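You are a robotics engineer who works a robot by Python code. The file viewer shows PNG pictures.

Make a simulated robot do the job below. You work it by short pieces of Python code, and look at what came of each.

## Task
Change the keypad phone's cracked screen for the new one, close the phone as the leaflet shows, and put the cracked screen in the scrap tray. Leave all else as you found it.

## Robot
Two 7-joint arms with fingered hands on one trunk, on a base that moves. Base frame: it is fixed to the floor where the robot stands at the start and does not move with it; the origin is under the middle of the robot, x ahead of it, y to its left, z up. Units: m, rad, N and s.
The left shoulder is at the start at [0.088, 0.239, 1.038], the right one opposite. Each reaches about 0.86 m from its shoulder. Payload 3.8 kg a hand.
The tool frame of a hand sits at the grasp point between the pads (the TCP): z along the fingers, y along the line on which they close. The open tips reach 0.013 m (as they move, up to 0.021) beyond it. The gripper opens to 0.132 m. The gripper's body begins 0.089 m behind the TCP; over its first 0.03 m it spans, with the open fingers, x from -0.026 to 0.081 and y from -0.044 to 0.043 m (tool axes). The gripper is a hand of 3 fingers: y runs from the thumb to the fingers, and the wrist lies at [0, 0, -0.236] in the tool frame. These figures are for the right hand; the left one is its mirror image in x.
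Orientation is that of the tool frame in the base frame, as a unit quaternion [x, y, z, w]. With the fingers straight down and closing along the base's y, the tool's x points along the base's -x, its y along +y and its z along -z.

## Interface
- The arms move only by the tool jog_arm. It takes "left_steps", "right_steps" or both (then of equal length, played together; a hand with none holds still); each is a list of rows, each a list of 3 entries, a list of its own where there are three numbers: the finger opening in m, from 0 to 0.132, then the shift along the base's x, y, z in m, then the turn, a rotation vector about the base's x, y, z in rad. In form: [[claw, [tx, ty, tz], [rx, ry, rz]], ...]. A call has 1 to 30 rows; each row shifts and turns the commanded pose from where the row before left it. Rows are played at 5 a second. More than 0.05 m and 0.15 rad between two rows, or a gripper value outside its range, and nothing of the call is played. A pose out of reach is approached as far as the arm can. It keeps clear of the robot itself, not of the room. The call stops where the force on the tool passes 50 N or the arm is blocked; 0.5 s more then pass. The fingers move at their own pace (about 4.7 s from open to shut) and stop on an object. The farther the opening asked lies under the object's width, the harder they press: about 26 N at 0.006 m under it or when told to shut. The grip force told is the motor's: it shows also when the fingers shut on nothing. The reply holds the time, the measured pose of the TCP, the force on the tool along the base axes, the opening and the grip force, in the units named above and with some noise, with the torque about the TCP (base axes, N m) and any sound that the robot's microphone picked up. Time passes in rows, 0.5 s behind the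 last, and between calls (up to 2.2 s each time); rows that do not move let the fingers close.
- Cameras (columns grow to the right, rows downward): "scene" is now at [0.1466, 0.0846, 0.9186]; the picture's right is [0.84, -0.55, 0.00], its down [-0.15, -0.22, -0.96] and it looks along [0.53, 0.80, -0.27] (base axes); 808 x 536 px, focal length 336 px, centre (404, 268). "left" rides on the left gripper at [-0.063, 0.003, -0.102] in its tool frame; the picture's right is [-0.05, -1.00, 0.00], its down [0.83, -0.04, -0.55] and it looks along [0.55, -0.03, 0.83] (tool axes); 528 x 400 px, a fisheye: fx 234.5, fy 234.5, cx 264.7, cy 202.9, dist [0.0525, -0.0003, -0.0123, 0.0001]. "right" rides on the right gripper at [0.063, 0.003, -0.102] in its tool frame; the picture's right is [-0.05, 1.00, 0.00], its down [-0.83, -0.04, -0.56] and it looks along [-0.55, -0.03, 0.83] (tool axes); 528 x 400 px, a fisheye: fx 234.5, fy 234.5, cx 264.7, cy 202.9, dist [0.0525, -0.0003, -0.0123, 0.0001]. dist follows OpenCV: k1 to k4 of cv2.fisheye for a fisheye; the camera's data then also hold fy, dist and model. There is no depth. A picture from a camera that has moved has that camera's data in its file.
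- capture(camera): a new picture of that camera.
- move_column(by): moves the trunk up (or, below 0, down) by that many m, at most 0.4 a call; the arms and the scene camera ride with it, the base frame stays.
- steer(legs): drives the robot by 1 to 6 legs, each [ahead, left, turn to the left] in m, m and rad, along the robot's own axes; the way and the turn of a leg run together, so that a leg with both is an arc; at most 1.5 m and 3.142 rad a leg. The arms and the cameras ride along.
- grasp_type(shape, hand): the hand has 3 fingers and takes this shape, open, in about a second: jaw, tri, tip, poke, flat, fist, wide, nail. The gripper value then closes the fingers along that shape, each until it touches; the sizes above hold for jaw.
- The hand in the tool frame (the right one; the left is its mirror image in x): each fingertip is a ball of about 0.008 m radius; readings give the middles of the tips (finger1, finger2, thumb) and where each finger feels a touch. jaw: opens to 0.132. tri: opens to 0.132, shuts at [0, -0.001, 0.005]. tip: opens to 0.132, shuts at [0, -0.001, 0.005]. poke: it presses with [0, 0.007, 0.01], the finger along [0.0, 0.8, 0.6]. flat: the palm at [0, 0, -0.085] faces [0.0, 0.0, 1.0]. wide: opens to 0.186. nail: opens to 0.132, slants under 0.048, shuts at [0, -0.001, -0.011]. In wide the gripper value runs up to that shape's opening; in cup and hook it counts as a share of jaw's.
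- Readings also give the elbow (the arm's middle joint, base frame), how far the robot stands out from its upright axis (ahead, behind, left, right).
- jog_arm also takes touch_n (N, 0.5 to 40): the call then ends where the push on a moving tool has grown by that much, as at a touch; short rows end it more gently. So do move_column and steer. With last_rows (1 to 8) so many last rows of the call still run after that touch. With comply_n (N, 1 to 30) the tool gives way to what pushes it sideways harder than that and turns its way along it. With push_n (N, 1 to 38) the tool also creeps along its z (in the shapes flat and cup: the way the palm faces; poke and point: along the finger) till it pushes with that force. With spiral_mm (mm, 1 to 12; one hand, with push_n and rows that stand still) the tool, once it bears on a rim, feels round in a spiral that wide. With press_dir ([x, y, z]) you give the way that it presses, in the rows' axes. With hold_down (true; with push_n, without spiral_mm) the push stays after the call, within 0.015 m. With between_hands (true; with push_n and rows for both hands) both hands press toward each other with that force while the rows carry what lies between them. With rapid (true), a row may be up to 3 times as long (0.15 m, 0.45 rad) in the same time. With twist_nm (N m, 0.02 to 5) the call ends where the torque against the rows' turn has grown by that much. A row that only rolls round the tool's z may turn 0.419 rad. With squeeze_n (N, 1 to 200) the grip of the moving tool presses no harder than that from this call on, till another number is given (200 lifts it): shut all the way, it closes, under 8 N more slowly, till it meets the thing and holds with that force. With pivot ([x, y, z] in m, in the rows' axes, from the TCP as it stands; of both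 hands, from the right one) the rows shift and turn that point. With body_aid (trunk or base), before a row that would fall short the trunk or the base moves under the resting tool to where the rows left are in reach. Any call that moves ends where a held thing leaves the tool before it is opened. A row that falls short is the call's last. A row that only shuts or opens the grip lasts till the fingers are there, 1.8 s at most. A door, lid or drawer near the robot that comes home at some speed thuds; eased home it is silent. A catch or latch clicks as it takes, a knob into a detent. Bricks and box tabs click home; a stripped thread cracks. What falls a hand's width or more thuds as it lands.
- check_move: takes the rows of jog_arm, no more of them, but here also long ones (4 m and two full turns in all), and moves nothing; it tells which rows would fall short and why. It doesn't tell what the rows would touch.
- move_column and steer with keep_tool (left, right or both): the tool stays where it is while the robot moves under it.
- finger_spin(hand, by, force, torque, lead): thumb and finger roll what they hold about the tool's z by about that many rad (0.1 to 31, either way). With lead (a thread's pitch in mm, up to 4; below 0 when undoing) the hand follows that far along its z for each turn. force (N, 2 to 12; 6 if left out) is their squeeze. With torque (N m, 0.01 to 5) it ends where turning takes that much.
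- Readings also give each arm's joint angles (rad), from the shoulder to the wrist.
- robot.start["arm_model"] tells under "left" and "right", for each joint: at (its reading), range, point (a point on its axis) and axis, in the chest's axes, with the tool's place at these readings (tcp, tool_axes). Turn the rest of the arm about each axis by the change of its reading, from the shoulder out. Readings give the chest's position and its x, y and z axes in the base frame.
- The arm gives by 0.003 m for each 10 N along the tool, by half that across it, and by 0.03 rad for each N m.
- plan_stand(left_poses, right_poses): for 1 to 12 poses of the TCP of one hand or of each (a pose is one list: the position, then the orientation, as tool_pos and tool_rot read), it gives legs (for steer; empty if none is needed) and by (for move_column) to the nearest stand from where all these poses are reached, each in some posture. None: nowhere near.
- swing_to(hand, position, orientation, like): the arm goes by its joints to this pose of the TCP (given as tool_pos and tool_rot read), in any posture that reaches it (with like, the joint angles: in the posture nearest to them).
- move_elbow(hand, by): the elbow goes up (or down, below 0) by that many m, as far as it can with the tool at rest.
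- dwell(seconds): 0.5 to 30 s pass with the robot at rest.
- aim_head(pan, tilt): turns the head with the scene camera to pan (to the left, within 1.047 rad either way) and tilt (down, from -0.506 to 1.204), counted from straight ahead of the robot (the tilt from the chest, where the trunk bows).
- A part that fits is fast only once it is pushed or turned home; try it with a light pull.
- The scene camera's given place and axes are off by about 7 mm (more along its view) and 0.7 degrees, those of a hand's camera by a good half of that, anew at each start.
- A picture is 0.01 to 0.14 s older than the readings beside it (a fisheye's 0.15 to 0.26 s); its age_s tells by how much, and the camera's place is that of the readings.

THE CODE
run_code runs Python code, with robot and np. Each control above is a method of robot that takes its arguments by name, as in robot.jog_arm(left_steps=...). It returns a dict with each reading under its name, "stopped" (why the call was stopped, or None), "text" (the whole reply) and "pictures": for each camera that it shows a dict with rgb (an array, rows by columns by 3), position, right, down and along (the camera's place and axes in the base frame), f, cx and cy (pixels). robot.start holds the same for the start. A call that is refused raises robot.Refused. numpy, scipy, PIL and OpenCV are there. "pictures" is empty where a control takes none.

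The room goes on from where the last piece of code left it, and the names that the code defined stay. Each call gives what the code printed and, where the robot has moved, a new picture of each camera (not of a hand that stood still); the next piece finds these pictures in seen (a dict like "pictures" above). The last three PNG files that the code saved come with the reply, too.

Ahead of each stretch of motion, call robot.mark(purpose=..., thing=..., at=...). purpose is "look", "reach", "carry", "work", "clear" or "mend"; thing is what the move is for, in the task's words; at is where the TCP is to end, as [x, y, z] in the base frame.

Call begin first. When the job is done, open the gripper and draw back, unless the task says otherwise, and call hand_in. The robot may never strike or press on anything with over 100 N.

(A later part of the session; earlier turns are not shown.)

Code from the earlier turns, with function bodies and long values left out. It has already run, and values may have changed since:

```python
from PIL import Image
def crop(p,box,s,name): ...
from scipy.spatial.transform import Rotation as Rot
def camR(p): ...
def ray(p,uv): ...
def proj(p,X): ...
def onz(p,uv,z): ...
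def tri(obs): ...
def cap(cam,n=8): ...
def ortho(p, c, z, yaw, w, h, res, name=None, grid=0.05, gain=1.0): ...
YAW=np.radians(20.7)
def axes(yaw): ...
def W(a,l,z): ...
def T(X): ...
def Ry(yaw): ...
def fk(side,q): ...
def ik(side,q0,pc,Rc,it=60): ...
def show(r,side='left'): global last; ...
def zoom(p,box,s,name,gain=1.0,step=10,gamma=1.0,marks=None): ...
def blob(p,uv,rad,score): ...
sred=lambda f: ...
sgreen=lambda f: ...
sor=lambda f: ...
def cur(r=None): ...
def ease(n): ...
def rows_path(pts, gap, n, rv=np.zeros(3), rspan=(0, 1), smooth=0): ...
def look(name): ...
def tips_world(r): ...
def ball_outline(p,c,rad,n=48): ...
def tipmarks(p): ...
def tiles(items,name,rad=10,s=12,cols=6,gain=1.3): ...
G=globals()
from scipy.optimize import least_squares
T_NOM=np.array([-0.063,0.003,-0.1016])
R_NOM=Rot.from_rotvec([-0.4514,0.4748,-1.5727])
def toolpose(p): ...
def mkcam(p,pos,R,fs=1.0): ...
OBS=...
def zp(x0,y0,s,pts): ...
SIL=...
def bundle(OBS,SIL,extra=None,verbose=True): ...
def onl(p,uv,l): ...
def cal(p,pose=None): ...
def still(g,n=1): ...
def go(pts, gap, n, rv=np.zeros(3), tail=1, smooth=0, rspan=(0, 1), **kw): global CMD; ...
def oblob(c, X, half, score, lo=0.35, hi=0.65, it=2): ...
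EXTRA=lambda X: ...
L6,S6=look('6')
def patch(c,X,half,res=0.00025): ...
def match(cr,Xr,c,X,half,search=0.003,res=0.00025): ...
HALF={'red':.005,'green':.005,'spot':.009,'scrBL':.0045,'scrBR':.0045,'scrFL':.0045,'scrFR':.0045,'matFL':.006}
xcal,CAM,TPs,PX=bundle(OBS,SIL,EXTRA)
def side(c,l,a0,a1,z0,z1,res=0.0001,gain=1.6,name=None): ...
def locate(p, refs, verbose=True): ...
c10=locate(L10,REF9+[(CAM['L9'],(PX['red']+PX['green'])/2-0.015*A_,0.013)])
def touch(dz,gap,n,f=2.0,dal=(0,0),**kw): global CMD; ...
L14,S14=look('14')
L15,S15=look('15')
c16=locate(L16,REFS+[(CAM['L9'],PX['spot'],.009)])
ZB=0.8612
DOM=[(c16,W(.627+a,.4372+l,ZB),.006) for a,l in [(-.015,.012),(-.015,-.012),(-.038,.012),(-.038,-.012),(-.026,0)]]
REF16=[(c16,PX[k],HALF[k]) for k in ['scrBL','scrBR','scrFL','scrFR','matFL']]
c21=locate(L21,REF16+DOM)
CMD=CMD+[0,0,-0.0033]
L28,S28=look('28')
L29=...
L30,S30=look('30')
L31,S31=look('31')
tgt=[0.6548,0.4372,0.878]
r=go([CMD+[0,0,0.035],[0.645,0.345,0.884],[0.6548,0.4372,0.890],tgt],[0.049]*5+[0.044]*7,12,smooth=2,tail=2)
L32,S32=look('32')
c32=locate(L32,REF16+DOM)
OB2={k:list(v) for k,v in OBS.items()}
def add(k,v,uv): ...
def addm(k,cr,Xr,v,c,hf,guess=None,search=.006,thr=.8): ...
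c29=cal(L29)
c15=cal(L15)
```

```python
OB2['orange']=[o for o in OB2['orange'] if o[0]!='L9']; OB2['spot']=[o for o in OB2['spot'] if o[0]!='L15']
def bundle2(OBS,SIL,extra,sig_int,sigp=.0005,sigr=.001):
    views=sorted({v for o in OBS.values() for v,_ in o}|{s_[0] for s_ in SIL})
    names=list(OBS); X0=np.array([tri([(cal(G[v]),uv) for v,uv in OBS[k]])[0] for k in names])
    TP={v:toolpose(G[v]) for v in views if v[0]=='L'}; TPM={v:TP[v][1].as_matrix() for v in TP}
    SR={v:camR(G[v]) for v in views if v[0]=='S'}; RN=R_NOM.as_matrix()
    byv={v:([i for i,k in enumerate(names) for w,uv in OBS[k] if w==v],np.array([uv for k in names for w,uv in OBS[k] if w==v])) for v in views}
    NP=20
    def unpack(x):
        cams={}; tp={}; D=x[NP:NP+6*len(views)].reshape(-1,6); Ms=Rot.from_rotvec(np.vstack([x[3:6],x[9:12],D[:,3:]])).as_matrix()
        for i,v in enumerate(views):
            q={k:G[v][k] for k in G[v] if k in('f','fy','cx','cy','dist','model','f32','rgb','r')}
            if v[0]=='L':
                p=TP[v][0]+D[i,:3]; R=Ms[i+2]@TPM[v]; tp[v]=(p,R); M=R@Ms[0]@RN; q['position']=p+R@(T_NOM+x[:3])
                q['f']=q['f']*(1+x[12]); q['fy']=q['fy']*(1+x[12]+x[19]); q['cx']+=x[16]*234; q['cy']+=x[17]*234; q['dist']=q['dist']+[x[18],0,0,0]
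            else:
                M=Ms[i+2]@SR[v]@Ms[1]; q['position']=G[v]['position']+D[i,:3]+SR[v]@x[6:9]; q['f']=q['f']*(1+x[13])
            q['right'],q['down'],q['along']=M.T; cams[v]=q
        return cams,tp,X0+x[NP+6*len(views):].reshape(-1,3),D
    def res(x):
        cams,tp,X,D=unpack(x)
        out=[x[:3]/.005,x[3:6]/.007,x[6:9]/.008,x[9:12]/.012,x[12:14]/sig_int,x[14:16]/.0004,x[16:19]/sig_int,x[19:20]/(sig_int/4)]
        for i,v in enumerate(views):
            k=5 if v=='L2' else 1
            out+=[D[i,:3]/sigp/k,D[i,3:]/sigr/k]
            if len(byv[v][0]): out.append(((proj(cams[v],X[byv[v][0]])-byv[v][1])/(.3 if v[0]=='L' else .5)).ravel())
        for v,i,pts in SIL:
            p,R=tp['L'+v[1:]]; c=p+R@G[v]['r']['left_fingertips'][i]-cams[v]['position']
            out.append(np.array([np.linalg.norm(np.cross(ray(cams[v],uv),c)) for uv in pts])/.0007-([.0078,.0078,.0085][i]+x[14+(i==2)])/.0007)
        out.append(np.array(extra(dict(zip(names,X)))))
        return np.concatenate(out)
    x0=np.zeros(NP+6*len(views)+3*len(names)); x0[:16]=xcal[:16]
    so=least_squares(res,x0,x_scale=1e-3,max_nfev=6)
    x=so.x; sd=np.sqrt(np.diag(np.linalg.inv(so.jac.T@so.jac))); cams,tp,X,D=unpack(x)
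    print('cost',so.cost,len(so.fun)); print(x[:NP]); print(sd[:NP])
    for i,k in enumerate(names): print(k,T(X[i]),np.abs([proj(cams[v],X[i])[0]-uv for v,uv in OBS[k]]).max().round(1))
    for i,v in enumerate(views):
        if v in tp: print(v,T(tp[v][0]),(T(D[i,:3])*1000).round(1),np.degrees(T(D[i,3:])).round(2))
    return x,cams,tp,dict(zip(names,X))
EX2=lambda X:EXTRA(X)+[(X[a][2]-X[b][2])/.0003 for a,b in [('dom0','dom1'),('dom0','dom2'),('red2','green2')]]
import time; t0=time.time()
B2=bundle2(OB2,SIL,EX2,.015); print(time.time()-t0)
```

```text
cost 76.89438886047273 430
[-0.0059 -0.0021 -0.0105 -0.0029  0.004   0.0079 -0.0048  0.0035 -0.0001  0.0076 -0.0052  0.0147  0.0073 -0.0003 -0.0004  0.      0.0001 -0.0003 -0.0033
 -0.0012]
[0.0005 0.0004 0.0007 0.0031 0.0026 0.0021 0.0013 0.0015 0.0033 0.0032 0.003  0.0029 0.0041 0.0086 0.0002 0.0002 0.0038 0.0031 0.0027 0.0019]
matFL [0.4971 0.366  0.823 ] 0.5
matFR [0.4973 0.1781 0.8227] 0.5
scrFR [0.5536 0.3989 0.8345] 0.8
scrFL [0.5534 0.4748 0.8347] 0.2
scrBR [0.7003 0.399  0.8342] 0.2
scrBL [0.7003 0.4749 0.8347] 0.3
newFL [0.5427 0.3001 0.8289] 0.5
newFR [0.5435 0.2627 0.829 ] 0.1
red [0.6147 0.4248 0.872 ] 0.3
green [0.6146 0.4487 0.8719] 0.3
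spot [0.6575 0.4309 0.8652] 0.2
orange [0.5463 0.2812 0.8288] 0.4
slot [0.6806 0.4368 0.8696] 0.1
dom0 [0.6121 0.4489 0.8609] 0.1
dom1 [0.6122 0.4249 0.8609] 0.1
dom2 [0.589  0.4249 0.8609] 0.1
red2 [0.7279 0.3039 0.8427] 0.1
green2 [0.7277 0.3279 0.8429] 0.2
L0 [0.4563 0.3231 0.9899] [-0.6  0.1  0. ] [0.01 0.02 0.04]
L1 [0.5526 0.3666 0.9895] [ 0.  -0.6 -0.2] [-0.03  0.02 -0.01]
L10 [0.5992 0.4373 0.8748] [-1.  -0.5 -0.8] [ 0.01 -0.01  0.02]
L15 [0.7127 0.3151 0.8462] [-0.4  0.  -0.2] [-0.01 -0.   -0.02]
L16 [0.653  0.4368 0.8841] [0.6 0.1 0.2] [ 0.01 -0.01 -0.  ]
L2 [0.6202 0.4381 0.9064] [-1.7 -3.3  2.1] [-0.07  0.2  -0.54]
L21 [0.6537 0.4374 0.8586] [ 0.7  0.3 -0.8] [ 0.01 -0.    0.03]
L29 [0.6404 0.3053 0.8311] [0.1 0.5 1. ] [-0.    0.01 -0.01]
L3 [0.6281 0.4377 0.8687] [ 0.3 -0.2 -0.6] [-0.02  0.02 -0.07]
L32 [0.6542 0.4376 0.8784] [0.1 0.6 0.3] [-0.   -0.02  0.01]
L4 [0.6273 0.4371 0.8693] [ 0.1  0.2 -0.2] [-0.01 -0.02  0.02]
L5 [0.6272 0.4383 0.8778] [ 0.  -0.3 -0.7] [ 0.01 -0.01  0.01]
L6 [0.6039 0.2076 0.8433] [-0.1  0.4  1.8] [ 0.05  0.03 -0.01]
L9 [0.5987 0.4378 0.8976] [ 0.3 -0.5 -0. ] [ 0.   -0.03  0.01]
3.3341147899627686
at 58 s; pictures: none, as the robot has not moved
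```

```python
r=go([0.6548,0.4364,0.8648],0.0345,4,tail=2)
L33,S33=look('33'); c33=locate(L33,REF16+DOM)
zoom(L33,(190,130,340,250),10,'a.png',1.1,gamma=0.6)
zoom(S33,(320,185,410,230),16,'b.png',1.6);
ortho(c33,W(.654,.437,0),0.8676,YAW,0.07,0.06,0.00005,'c.png',0.002,1.8);
```

```text
t 60.0 stop None T [0.6548 0.4357 0.8643] rot(deg,T) [ 0.2  -0.15  0.28] F [-0.3 -0.5  0. ] M [ 0.01 -0.03  0.02] gap 0.0342 grip 0.0 elbow [0.37 0.5  1.19]
    left_mean force [0.18, -0.25, -0.06]
    right_mean force [-0.25, -0.08, -0.18]
    left joints allow a turn about the tool's z of [1.745, -4.712]
   cmd [0.6548 0.4364 0.8648] tips [[-0.0127, 0.025, -0.0108], [0.0129, 0.0251, -0.012], [0.0002, -0.0254, -0.0116]]
located [0.6541 0.436  0.8647] rot [ 0.1  -0.17  0.27] corr [-0.0003  0.0002  0.0002] n 9 res [ 0.3  0.  -0.3 -0.1 -0.  -0.1  0.   0.   0.  -0.1 -0.1  0.1 -0.   0.1  0.   0.   0.1  0.1]
at 60 s; pictures: scene, left, a.png, b.png, c.png
```

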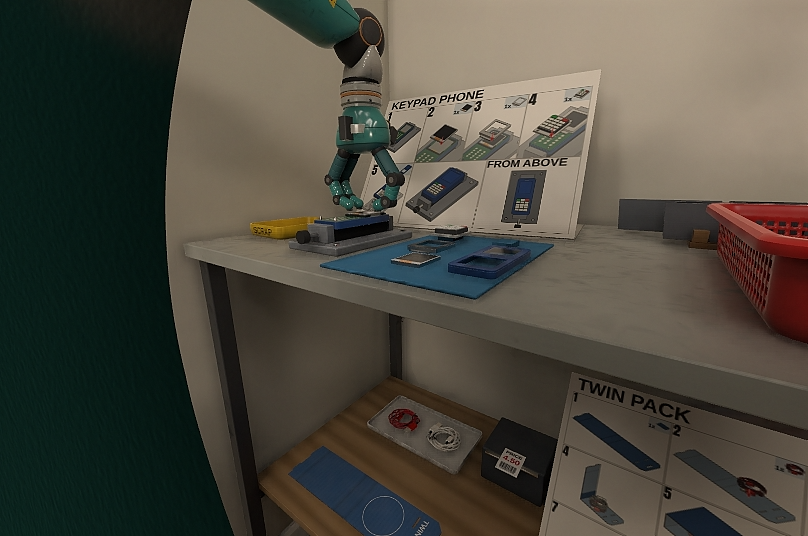

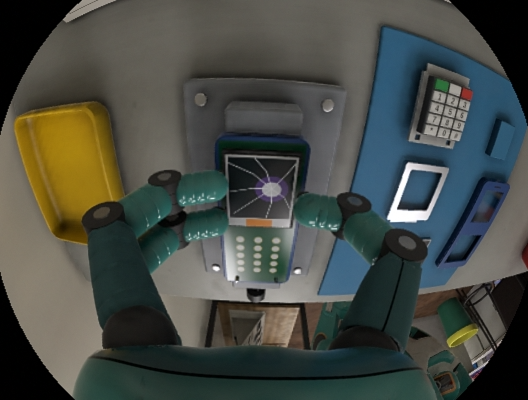

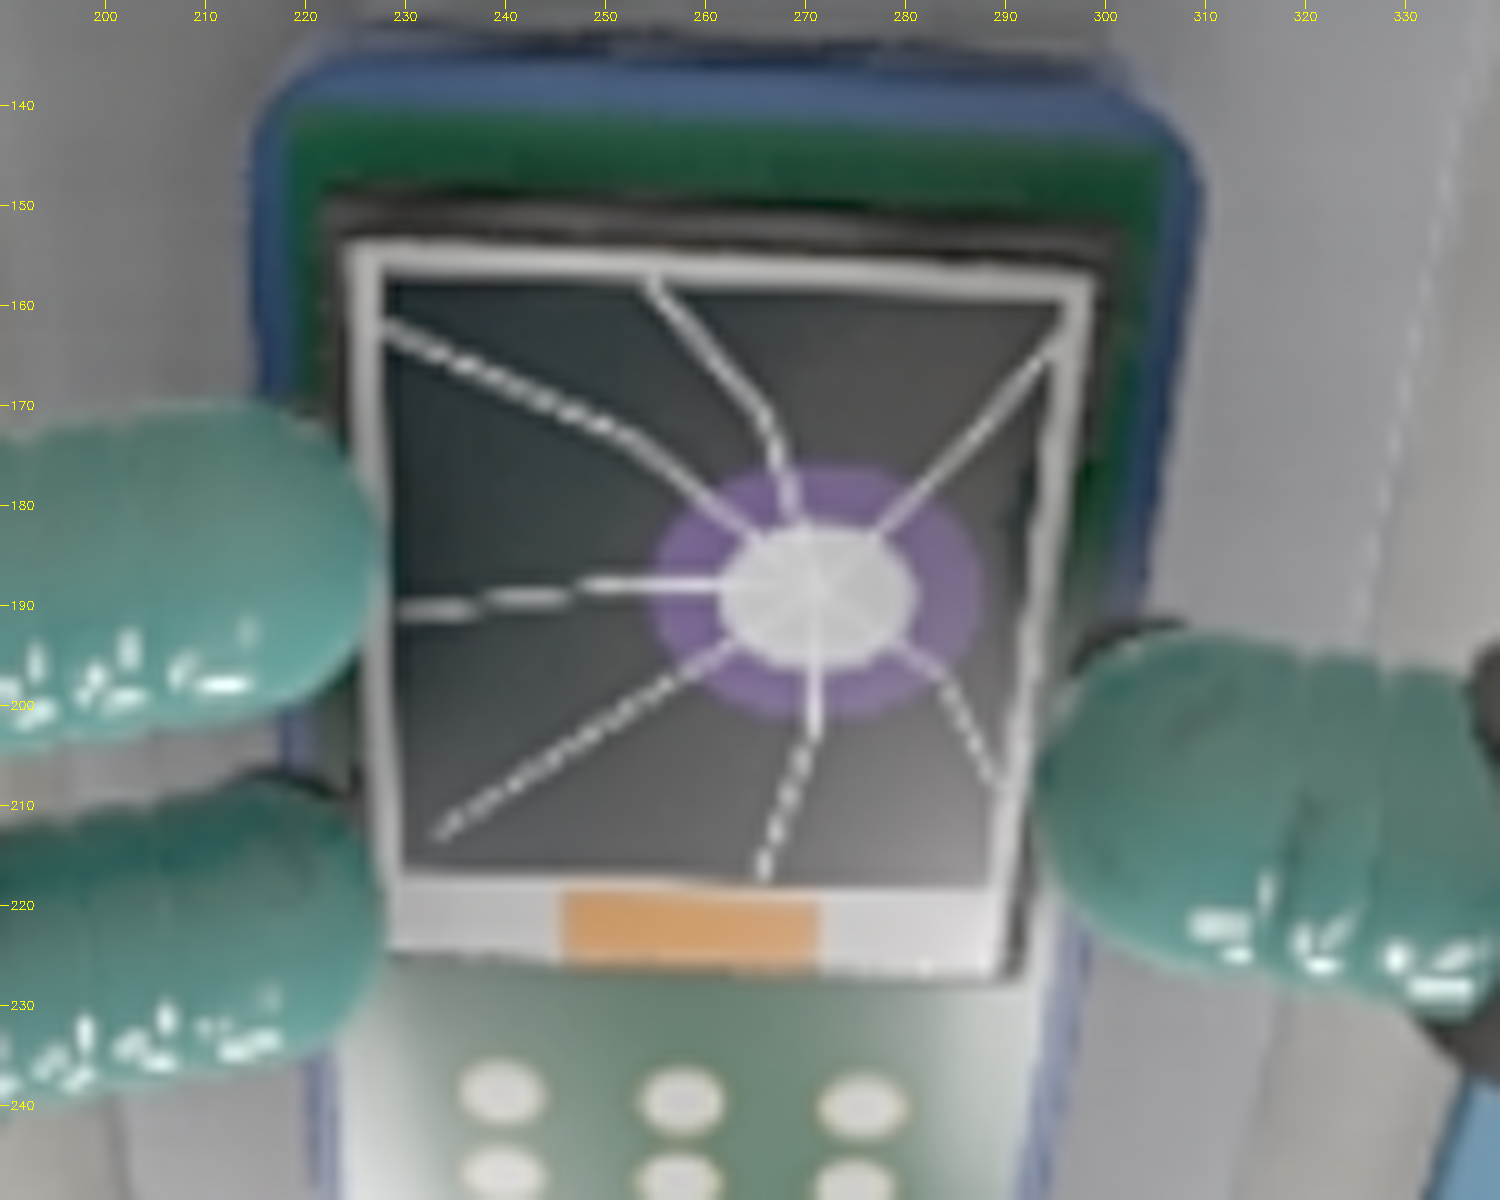

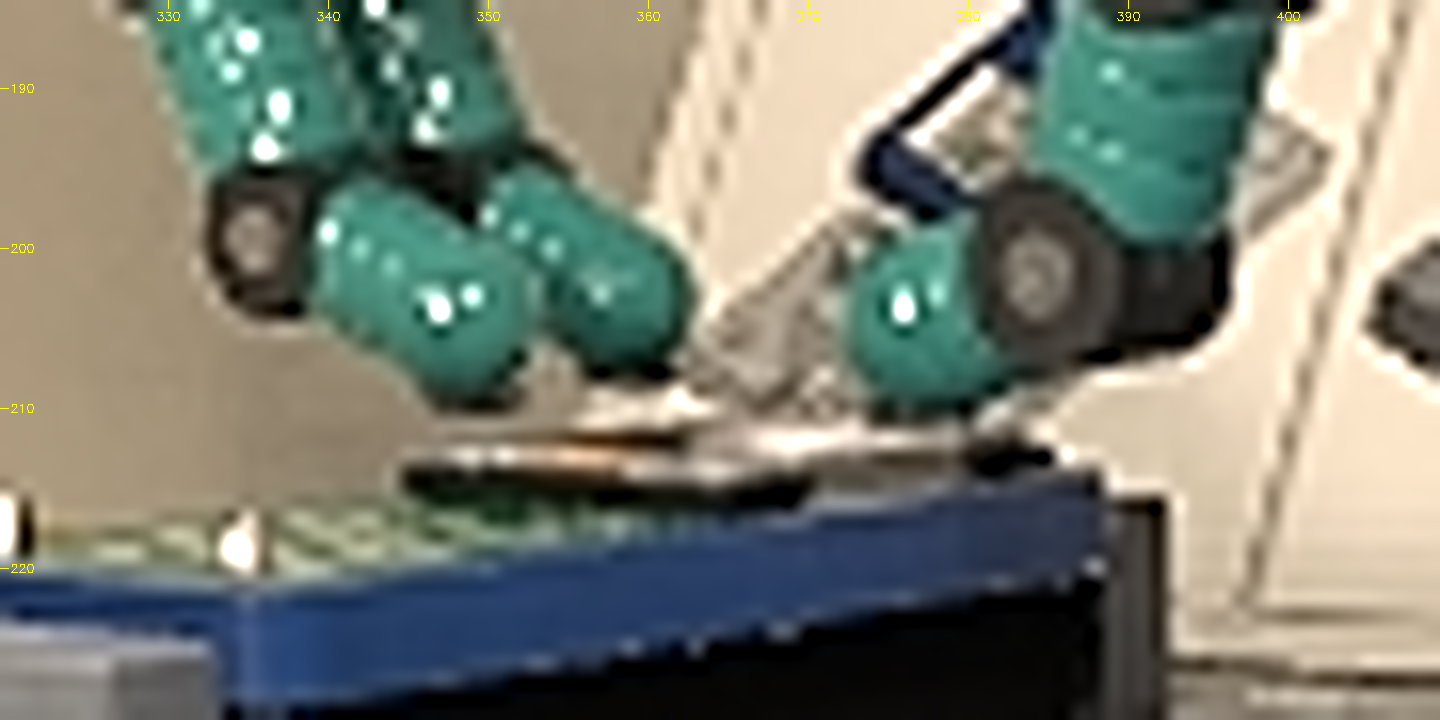

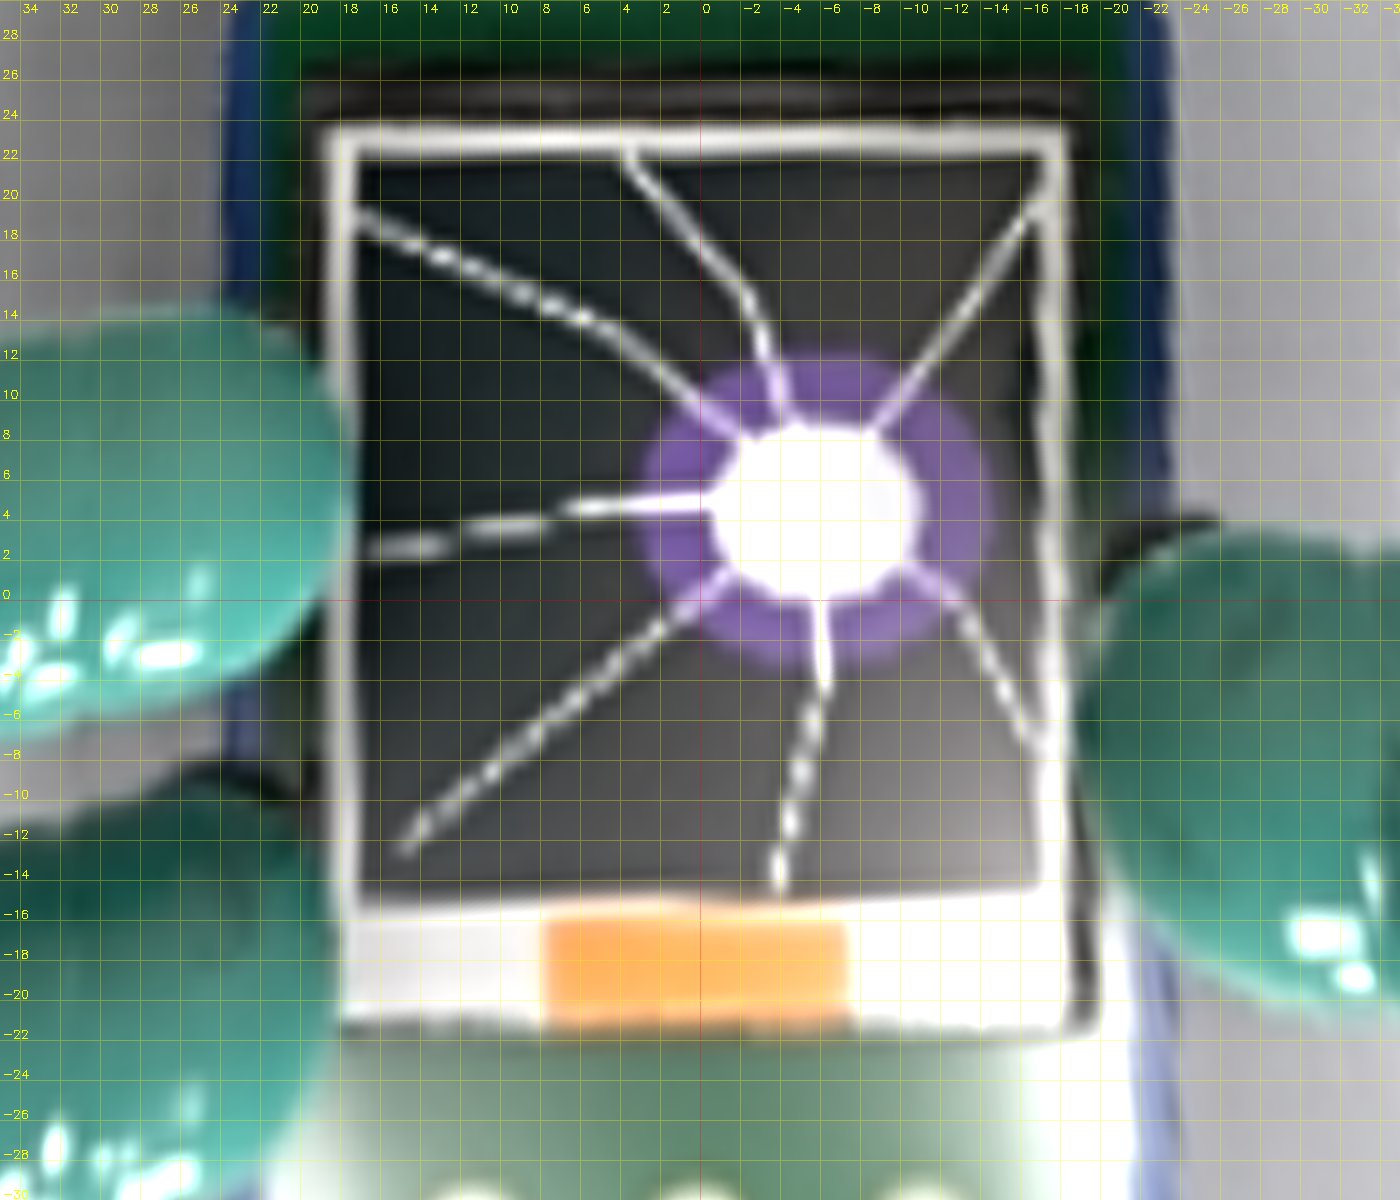

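```python
c0=CMD.copy()
r=go([CMD+[0,0.0003,-0.001],CMD+[0,0.0003,-0.0058]],0.0345,7,tail=0,touch_n=2.5)
L34,S34=look('34'); c34=locate(L34,REF16+DOM)
if r['stopped']: CMD[2]=T(c34['tp'][0])[2]
zoom(L34,(190,130,340,250),10,'a.png',1.1,gamma=0.6)
zoom(S34,(320,185,410,230),16,'b.png',1.6);
```

```text
t 61.8 stop None T [0.6538 0.437  0.8604] rot(deg,T) [ 0.2  -0.15  0.28] F [0.4 0.7 1.4] M [0.02 0.02 0.02] gap 0.0338 grip 0.0 elbow [0.38 0.5  1.19]
    left_touch [None, [0.0143, 0.0198, -0.0026], None]
    left joints allow a turn about the tool's z of [1.745, -4.712]
   cmd [0.6548 0.4367 0.859 ] tips [[-0.0127, 0.025, -0.0108], [0.0129, 0.0251, -0.012], [0.0001, -0.0261, -0.0112]]
located [0.6539 0.4368 0.8603] rot [ 0.16 -0.14  0.3 ] corr [ 0.     -0.0001 -0.    ] n 8 res [ 0.1  0.1 -0.1 -0.2 -0.1 -0.2  0.1  0.   0.  -0.2  0.   0.1  0.   0.   0.   0.1]
at 62 s; pictures: scene, left, a.png, b.png
```

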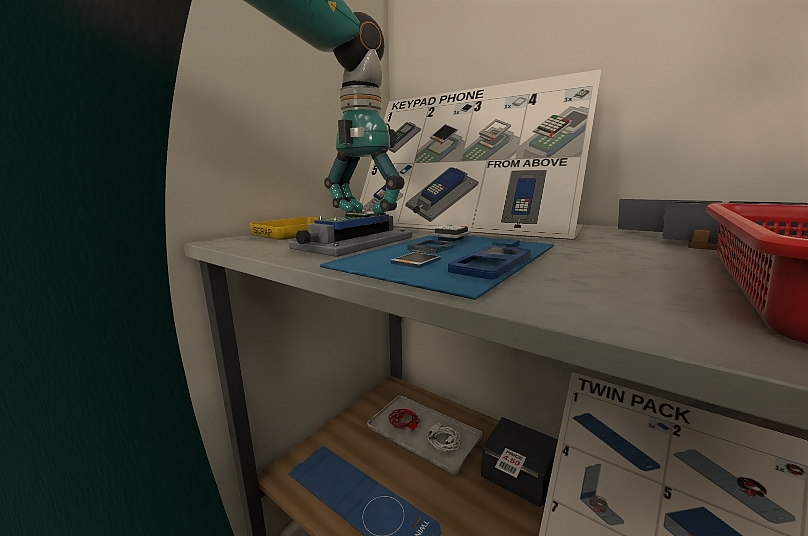

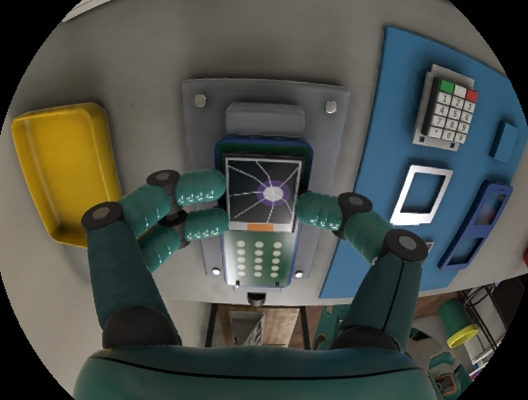

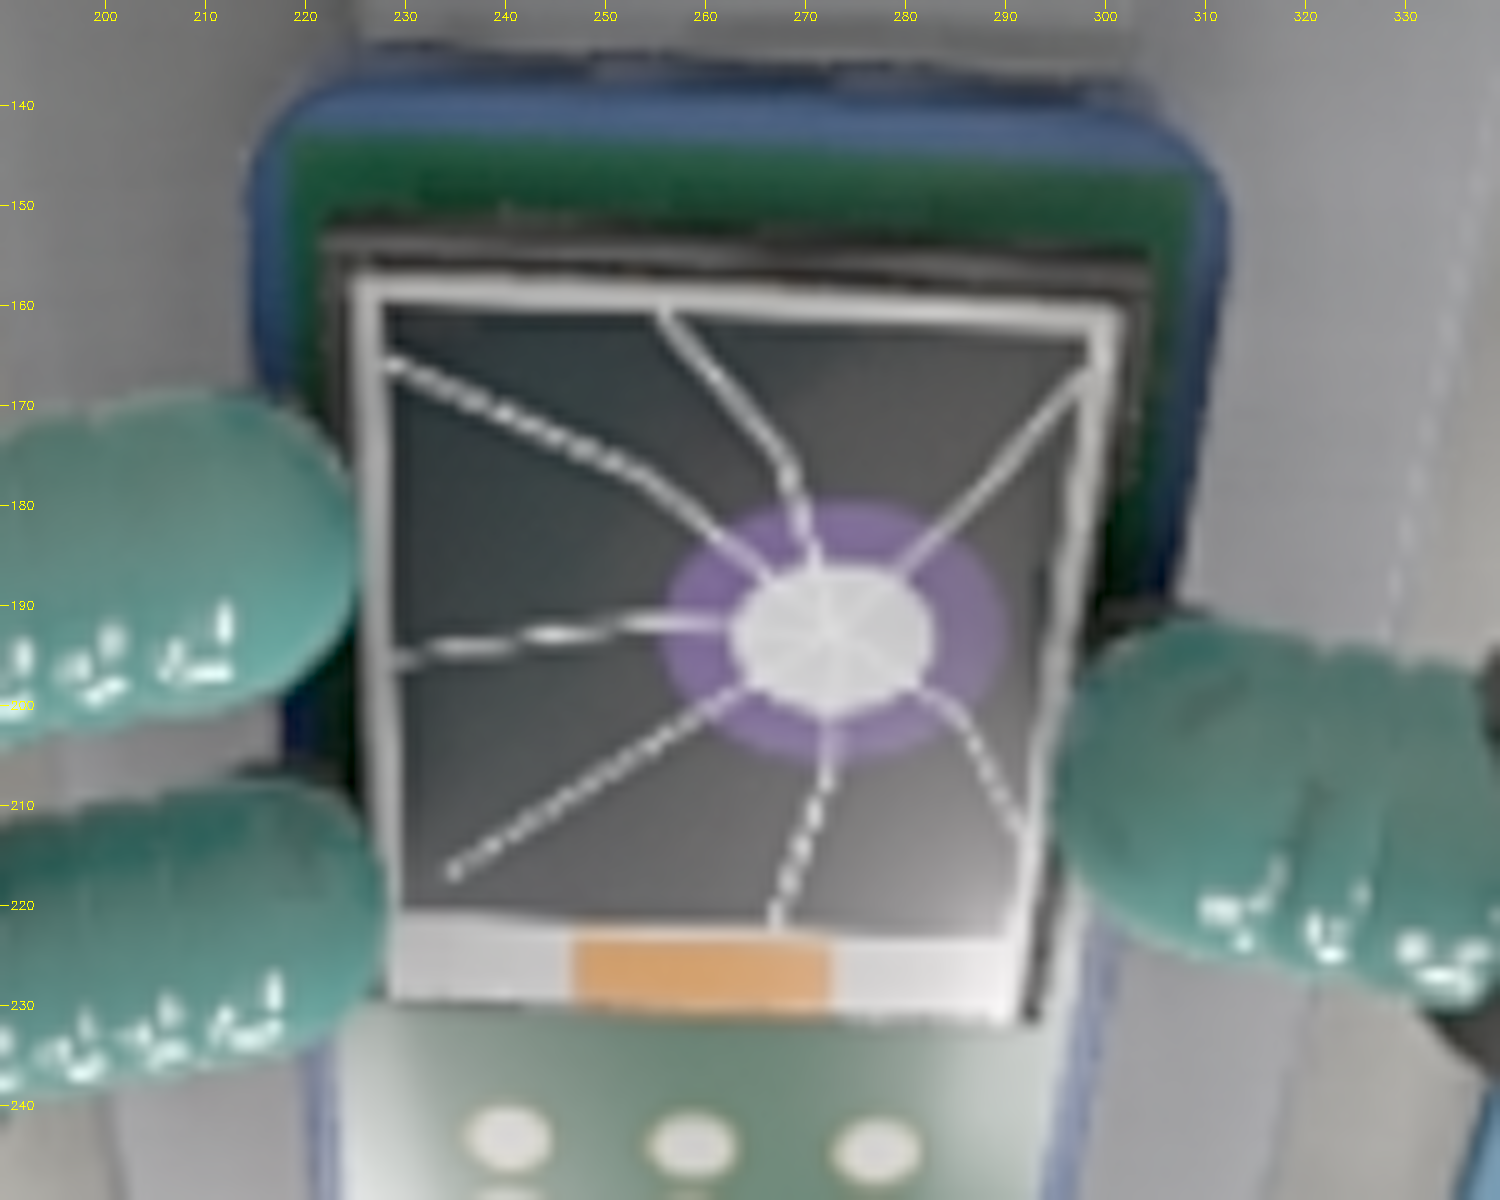

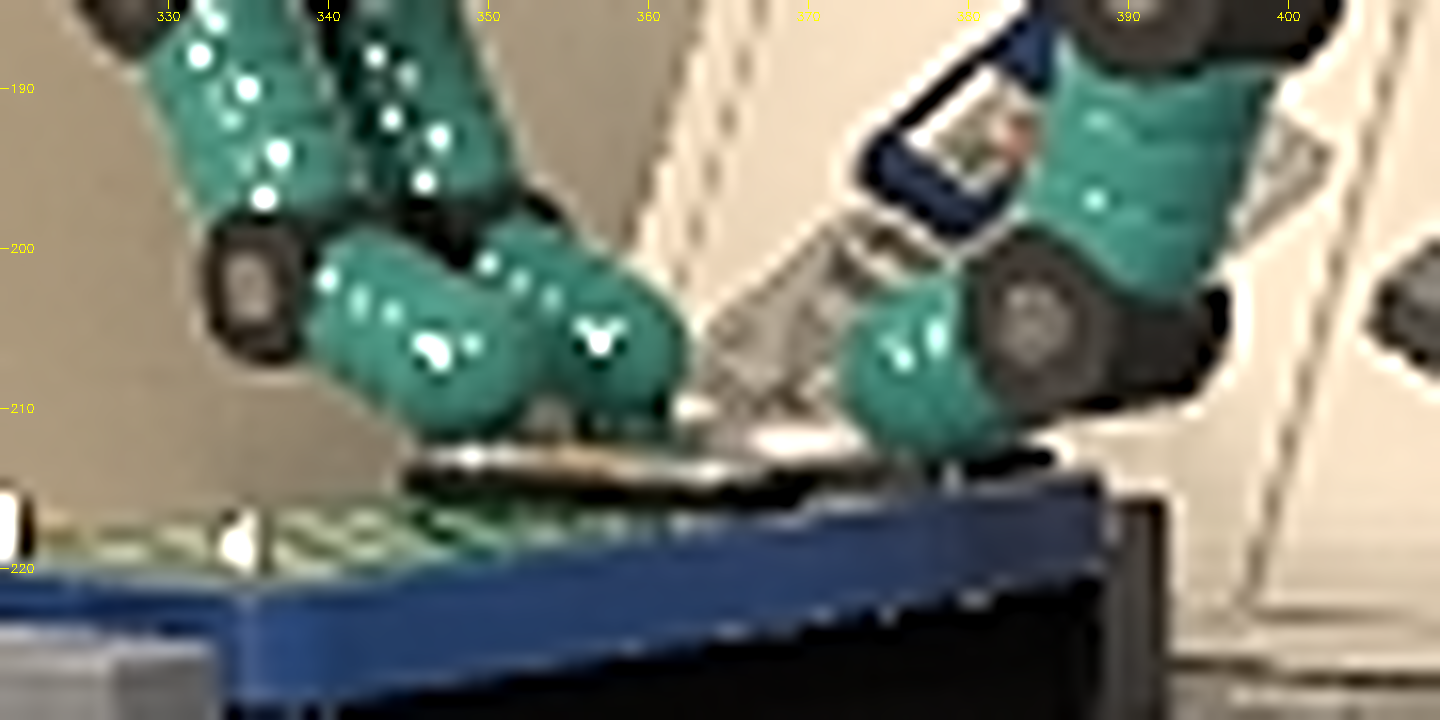

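```python
r=robot.jog_arm(left_steps=still(0.022,4),squeeze_n=7); show(r); print(r['left_fingertips'])
L35,S35=look('35'); c35=locate(L35,REF16+DOM)
zoom(L35,(190,130,340,250),10,'a.png',1.1,gamma=0.6)
zoom(S35,(320,185,410,230),16,'b.png',1.6);
```

```text
t 63.2 stop None T [0.6537 0.4369 0.8601] rot(deg,T) [ 0.2  -0.15  0.28] F [-0.5 -0.5  1.1] M [ 0.05  0.   -0.03] gap 0.0316 grip 6.8 elbow [0.38 0.5  1.19]
    left_mean force [-0.12, 0.4, 1.29]
    left_touch [[-0.0107, 0.0186, -0.0039], [0.0125, 0.0193, -0.0024], [-0.0002, -0.0198, -0.0031]]
    right_mean force [-0.19, -0.03, 0.13]
    left joints allow a turn about the tool's z of [1.745, -4.712]
[[-0.0122, 0.0237, -0.0109], [0.0121, 0.0228, -0.011], [0.0002, -0.0247, -0.0118]]
located [0.6537 0.4366 0.8597] rot [ 0.15 -0.15  0.31] corr [-0.0002 -0.0002 -0.0003] n 8 res [ 0.1  0.2 -0.1 -0.4 -0.1 -0.  -0.  -0.   0.1 -0.2  0.   0.   0.   0.1  0.   0.1]
at 63 s; pictures: scene, a.png, b.png
```

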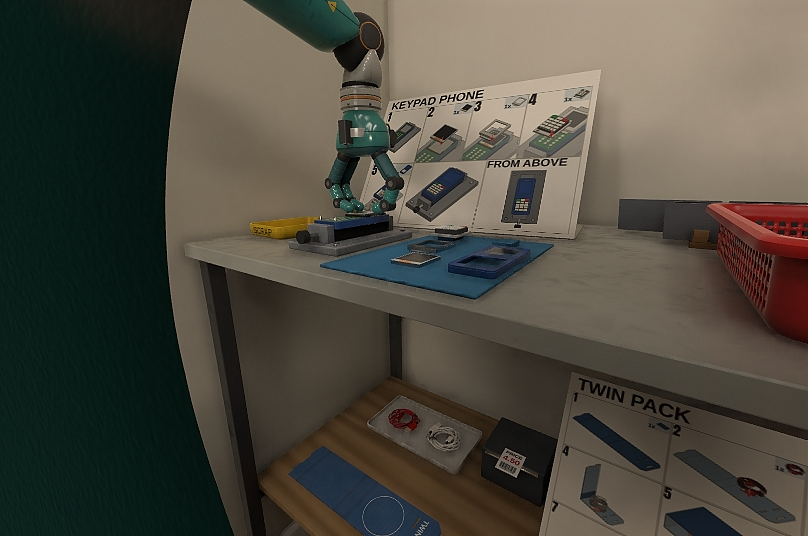

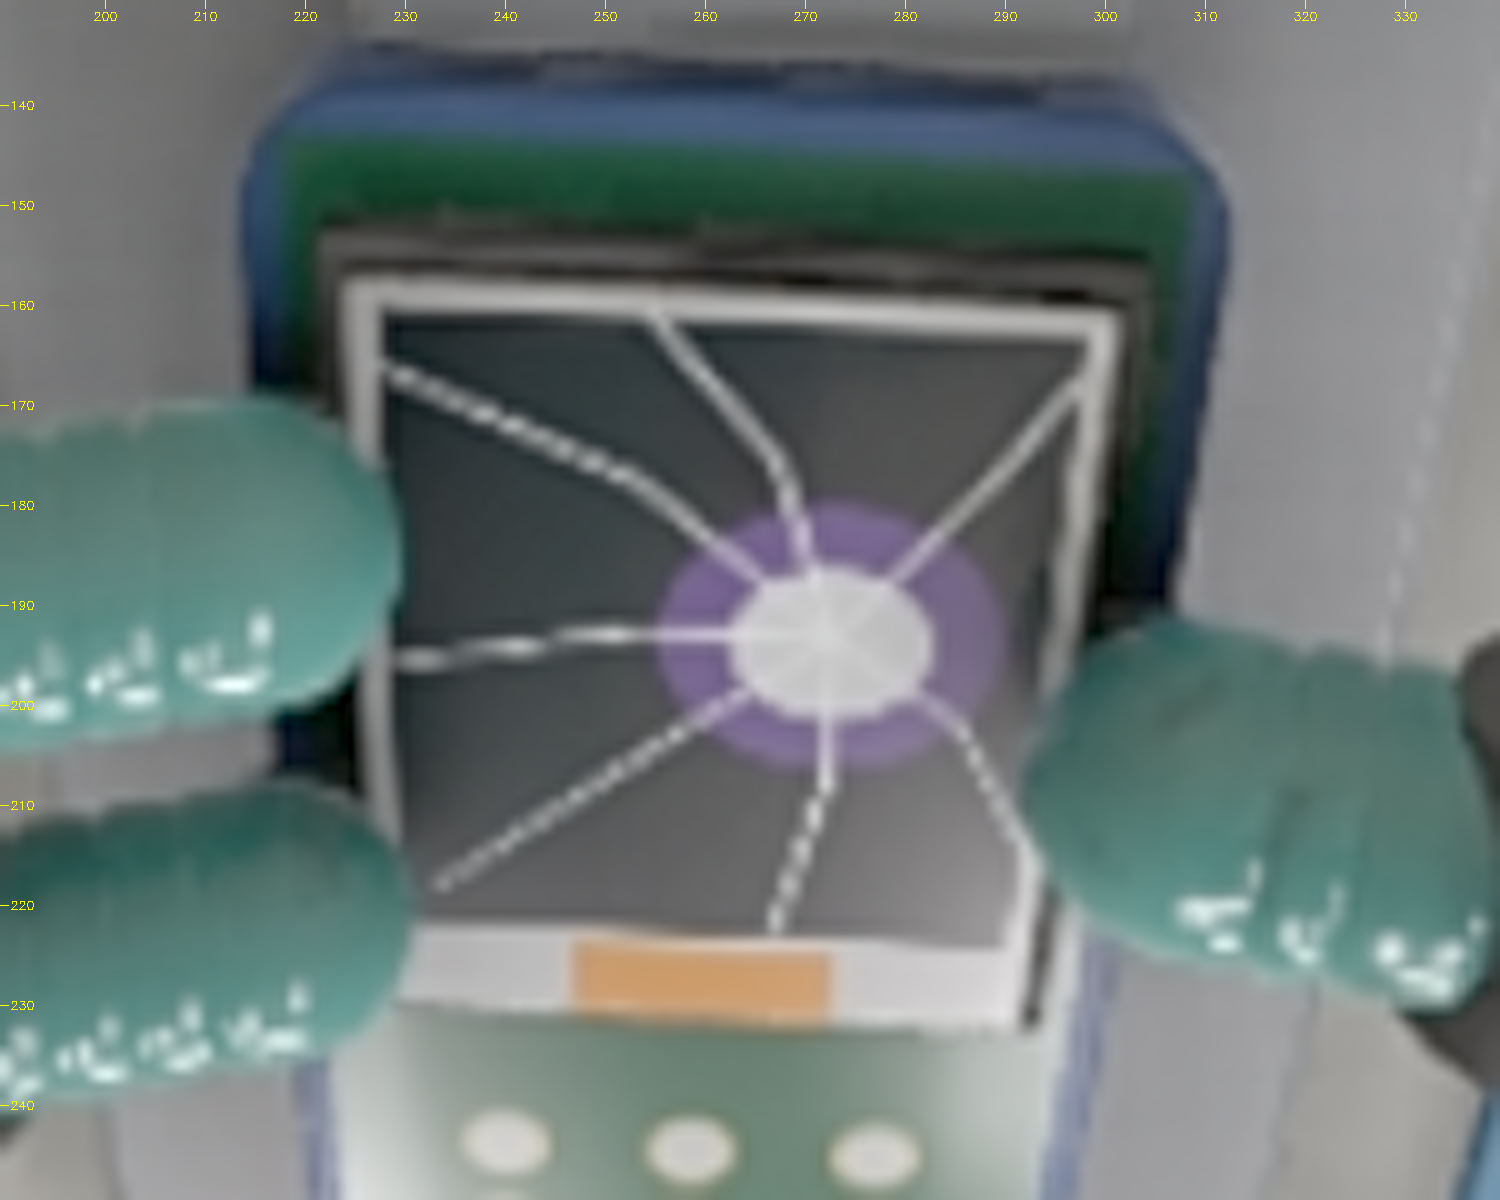

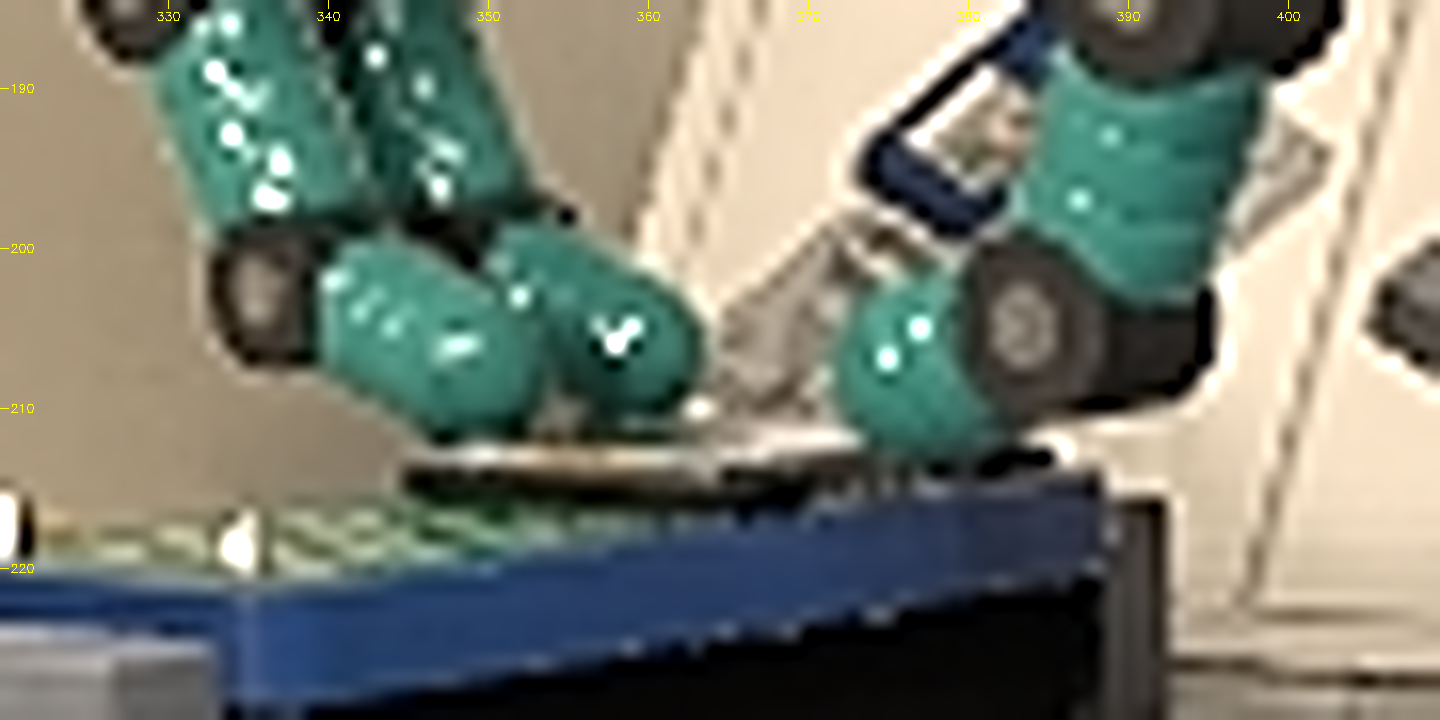

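```python
SCR_CMD=CMD.copy()
robot.mark(purpose='work',thing='cracked screen',at=list(W(*(CMD+[0,0,0.008]))))
r=go(CMD+[0,0,0.008],0.022,7,tail=1)
L36,S36=look('36'); c36=locate(L36,REF16+DOM)
zoom(L36,(190,130,340,250),10,'a.png',1.1,gamma=0.6)
zoom(S36,(240,185,410,250),9,'b.png',1.6);
Image.fromarray(np.hstack([ortho(c,W(.635,.60,0),z,YAW,0.16,0.18,0.0004,None,0.02,1.3) for z in (0.823,0.845) for c in (c32,CAM['L1'])])).save('c.png')
```

```text
t 64.9 stop None T [0.6535 0.4374 0.8684] rot(deg,T) [ 0.2  -0.15  0.28] F [-0.  -0.4 -0.5] M [-0.   -0.01  0.01] gap 0.0315 grip 6.7 elbow [0.38 0.5  1.2 ]
    left_touch [[-0.0106, 0.0197, -0.0041], [0.0124, 0.0188, -0.0027], [-0.0004, -0.0189, -0.0027]]
    left joints allow a turn about the tool's z of [1.745, -4.712]
   cmd [0.6548 0.4367 0.867 ] tips [[-0.0122, 0.0237, -0.0109], [0.0121, 0.0228, -0.011], [0.0002, -0.0247, -0.0118]]
located [0.6536 0.4368 0.867 ] rot [ 0.17 -0.19  0.3 ] corr [-0.0001 -0.0001 -0.0006] n 10 res [ 0.1  0.1 -0.1 -0.1 -0.  -0.1  0.   0.1  0.2 -0.1 -0.  -0.  -0.   0.  -0.1 -0.   0.  -0.   0.   0.1]
at 65 s; pictures: scene, left, a.png, b.png, c.png
```

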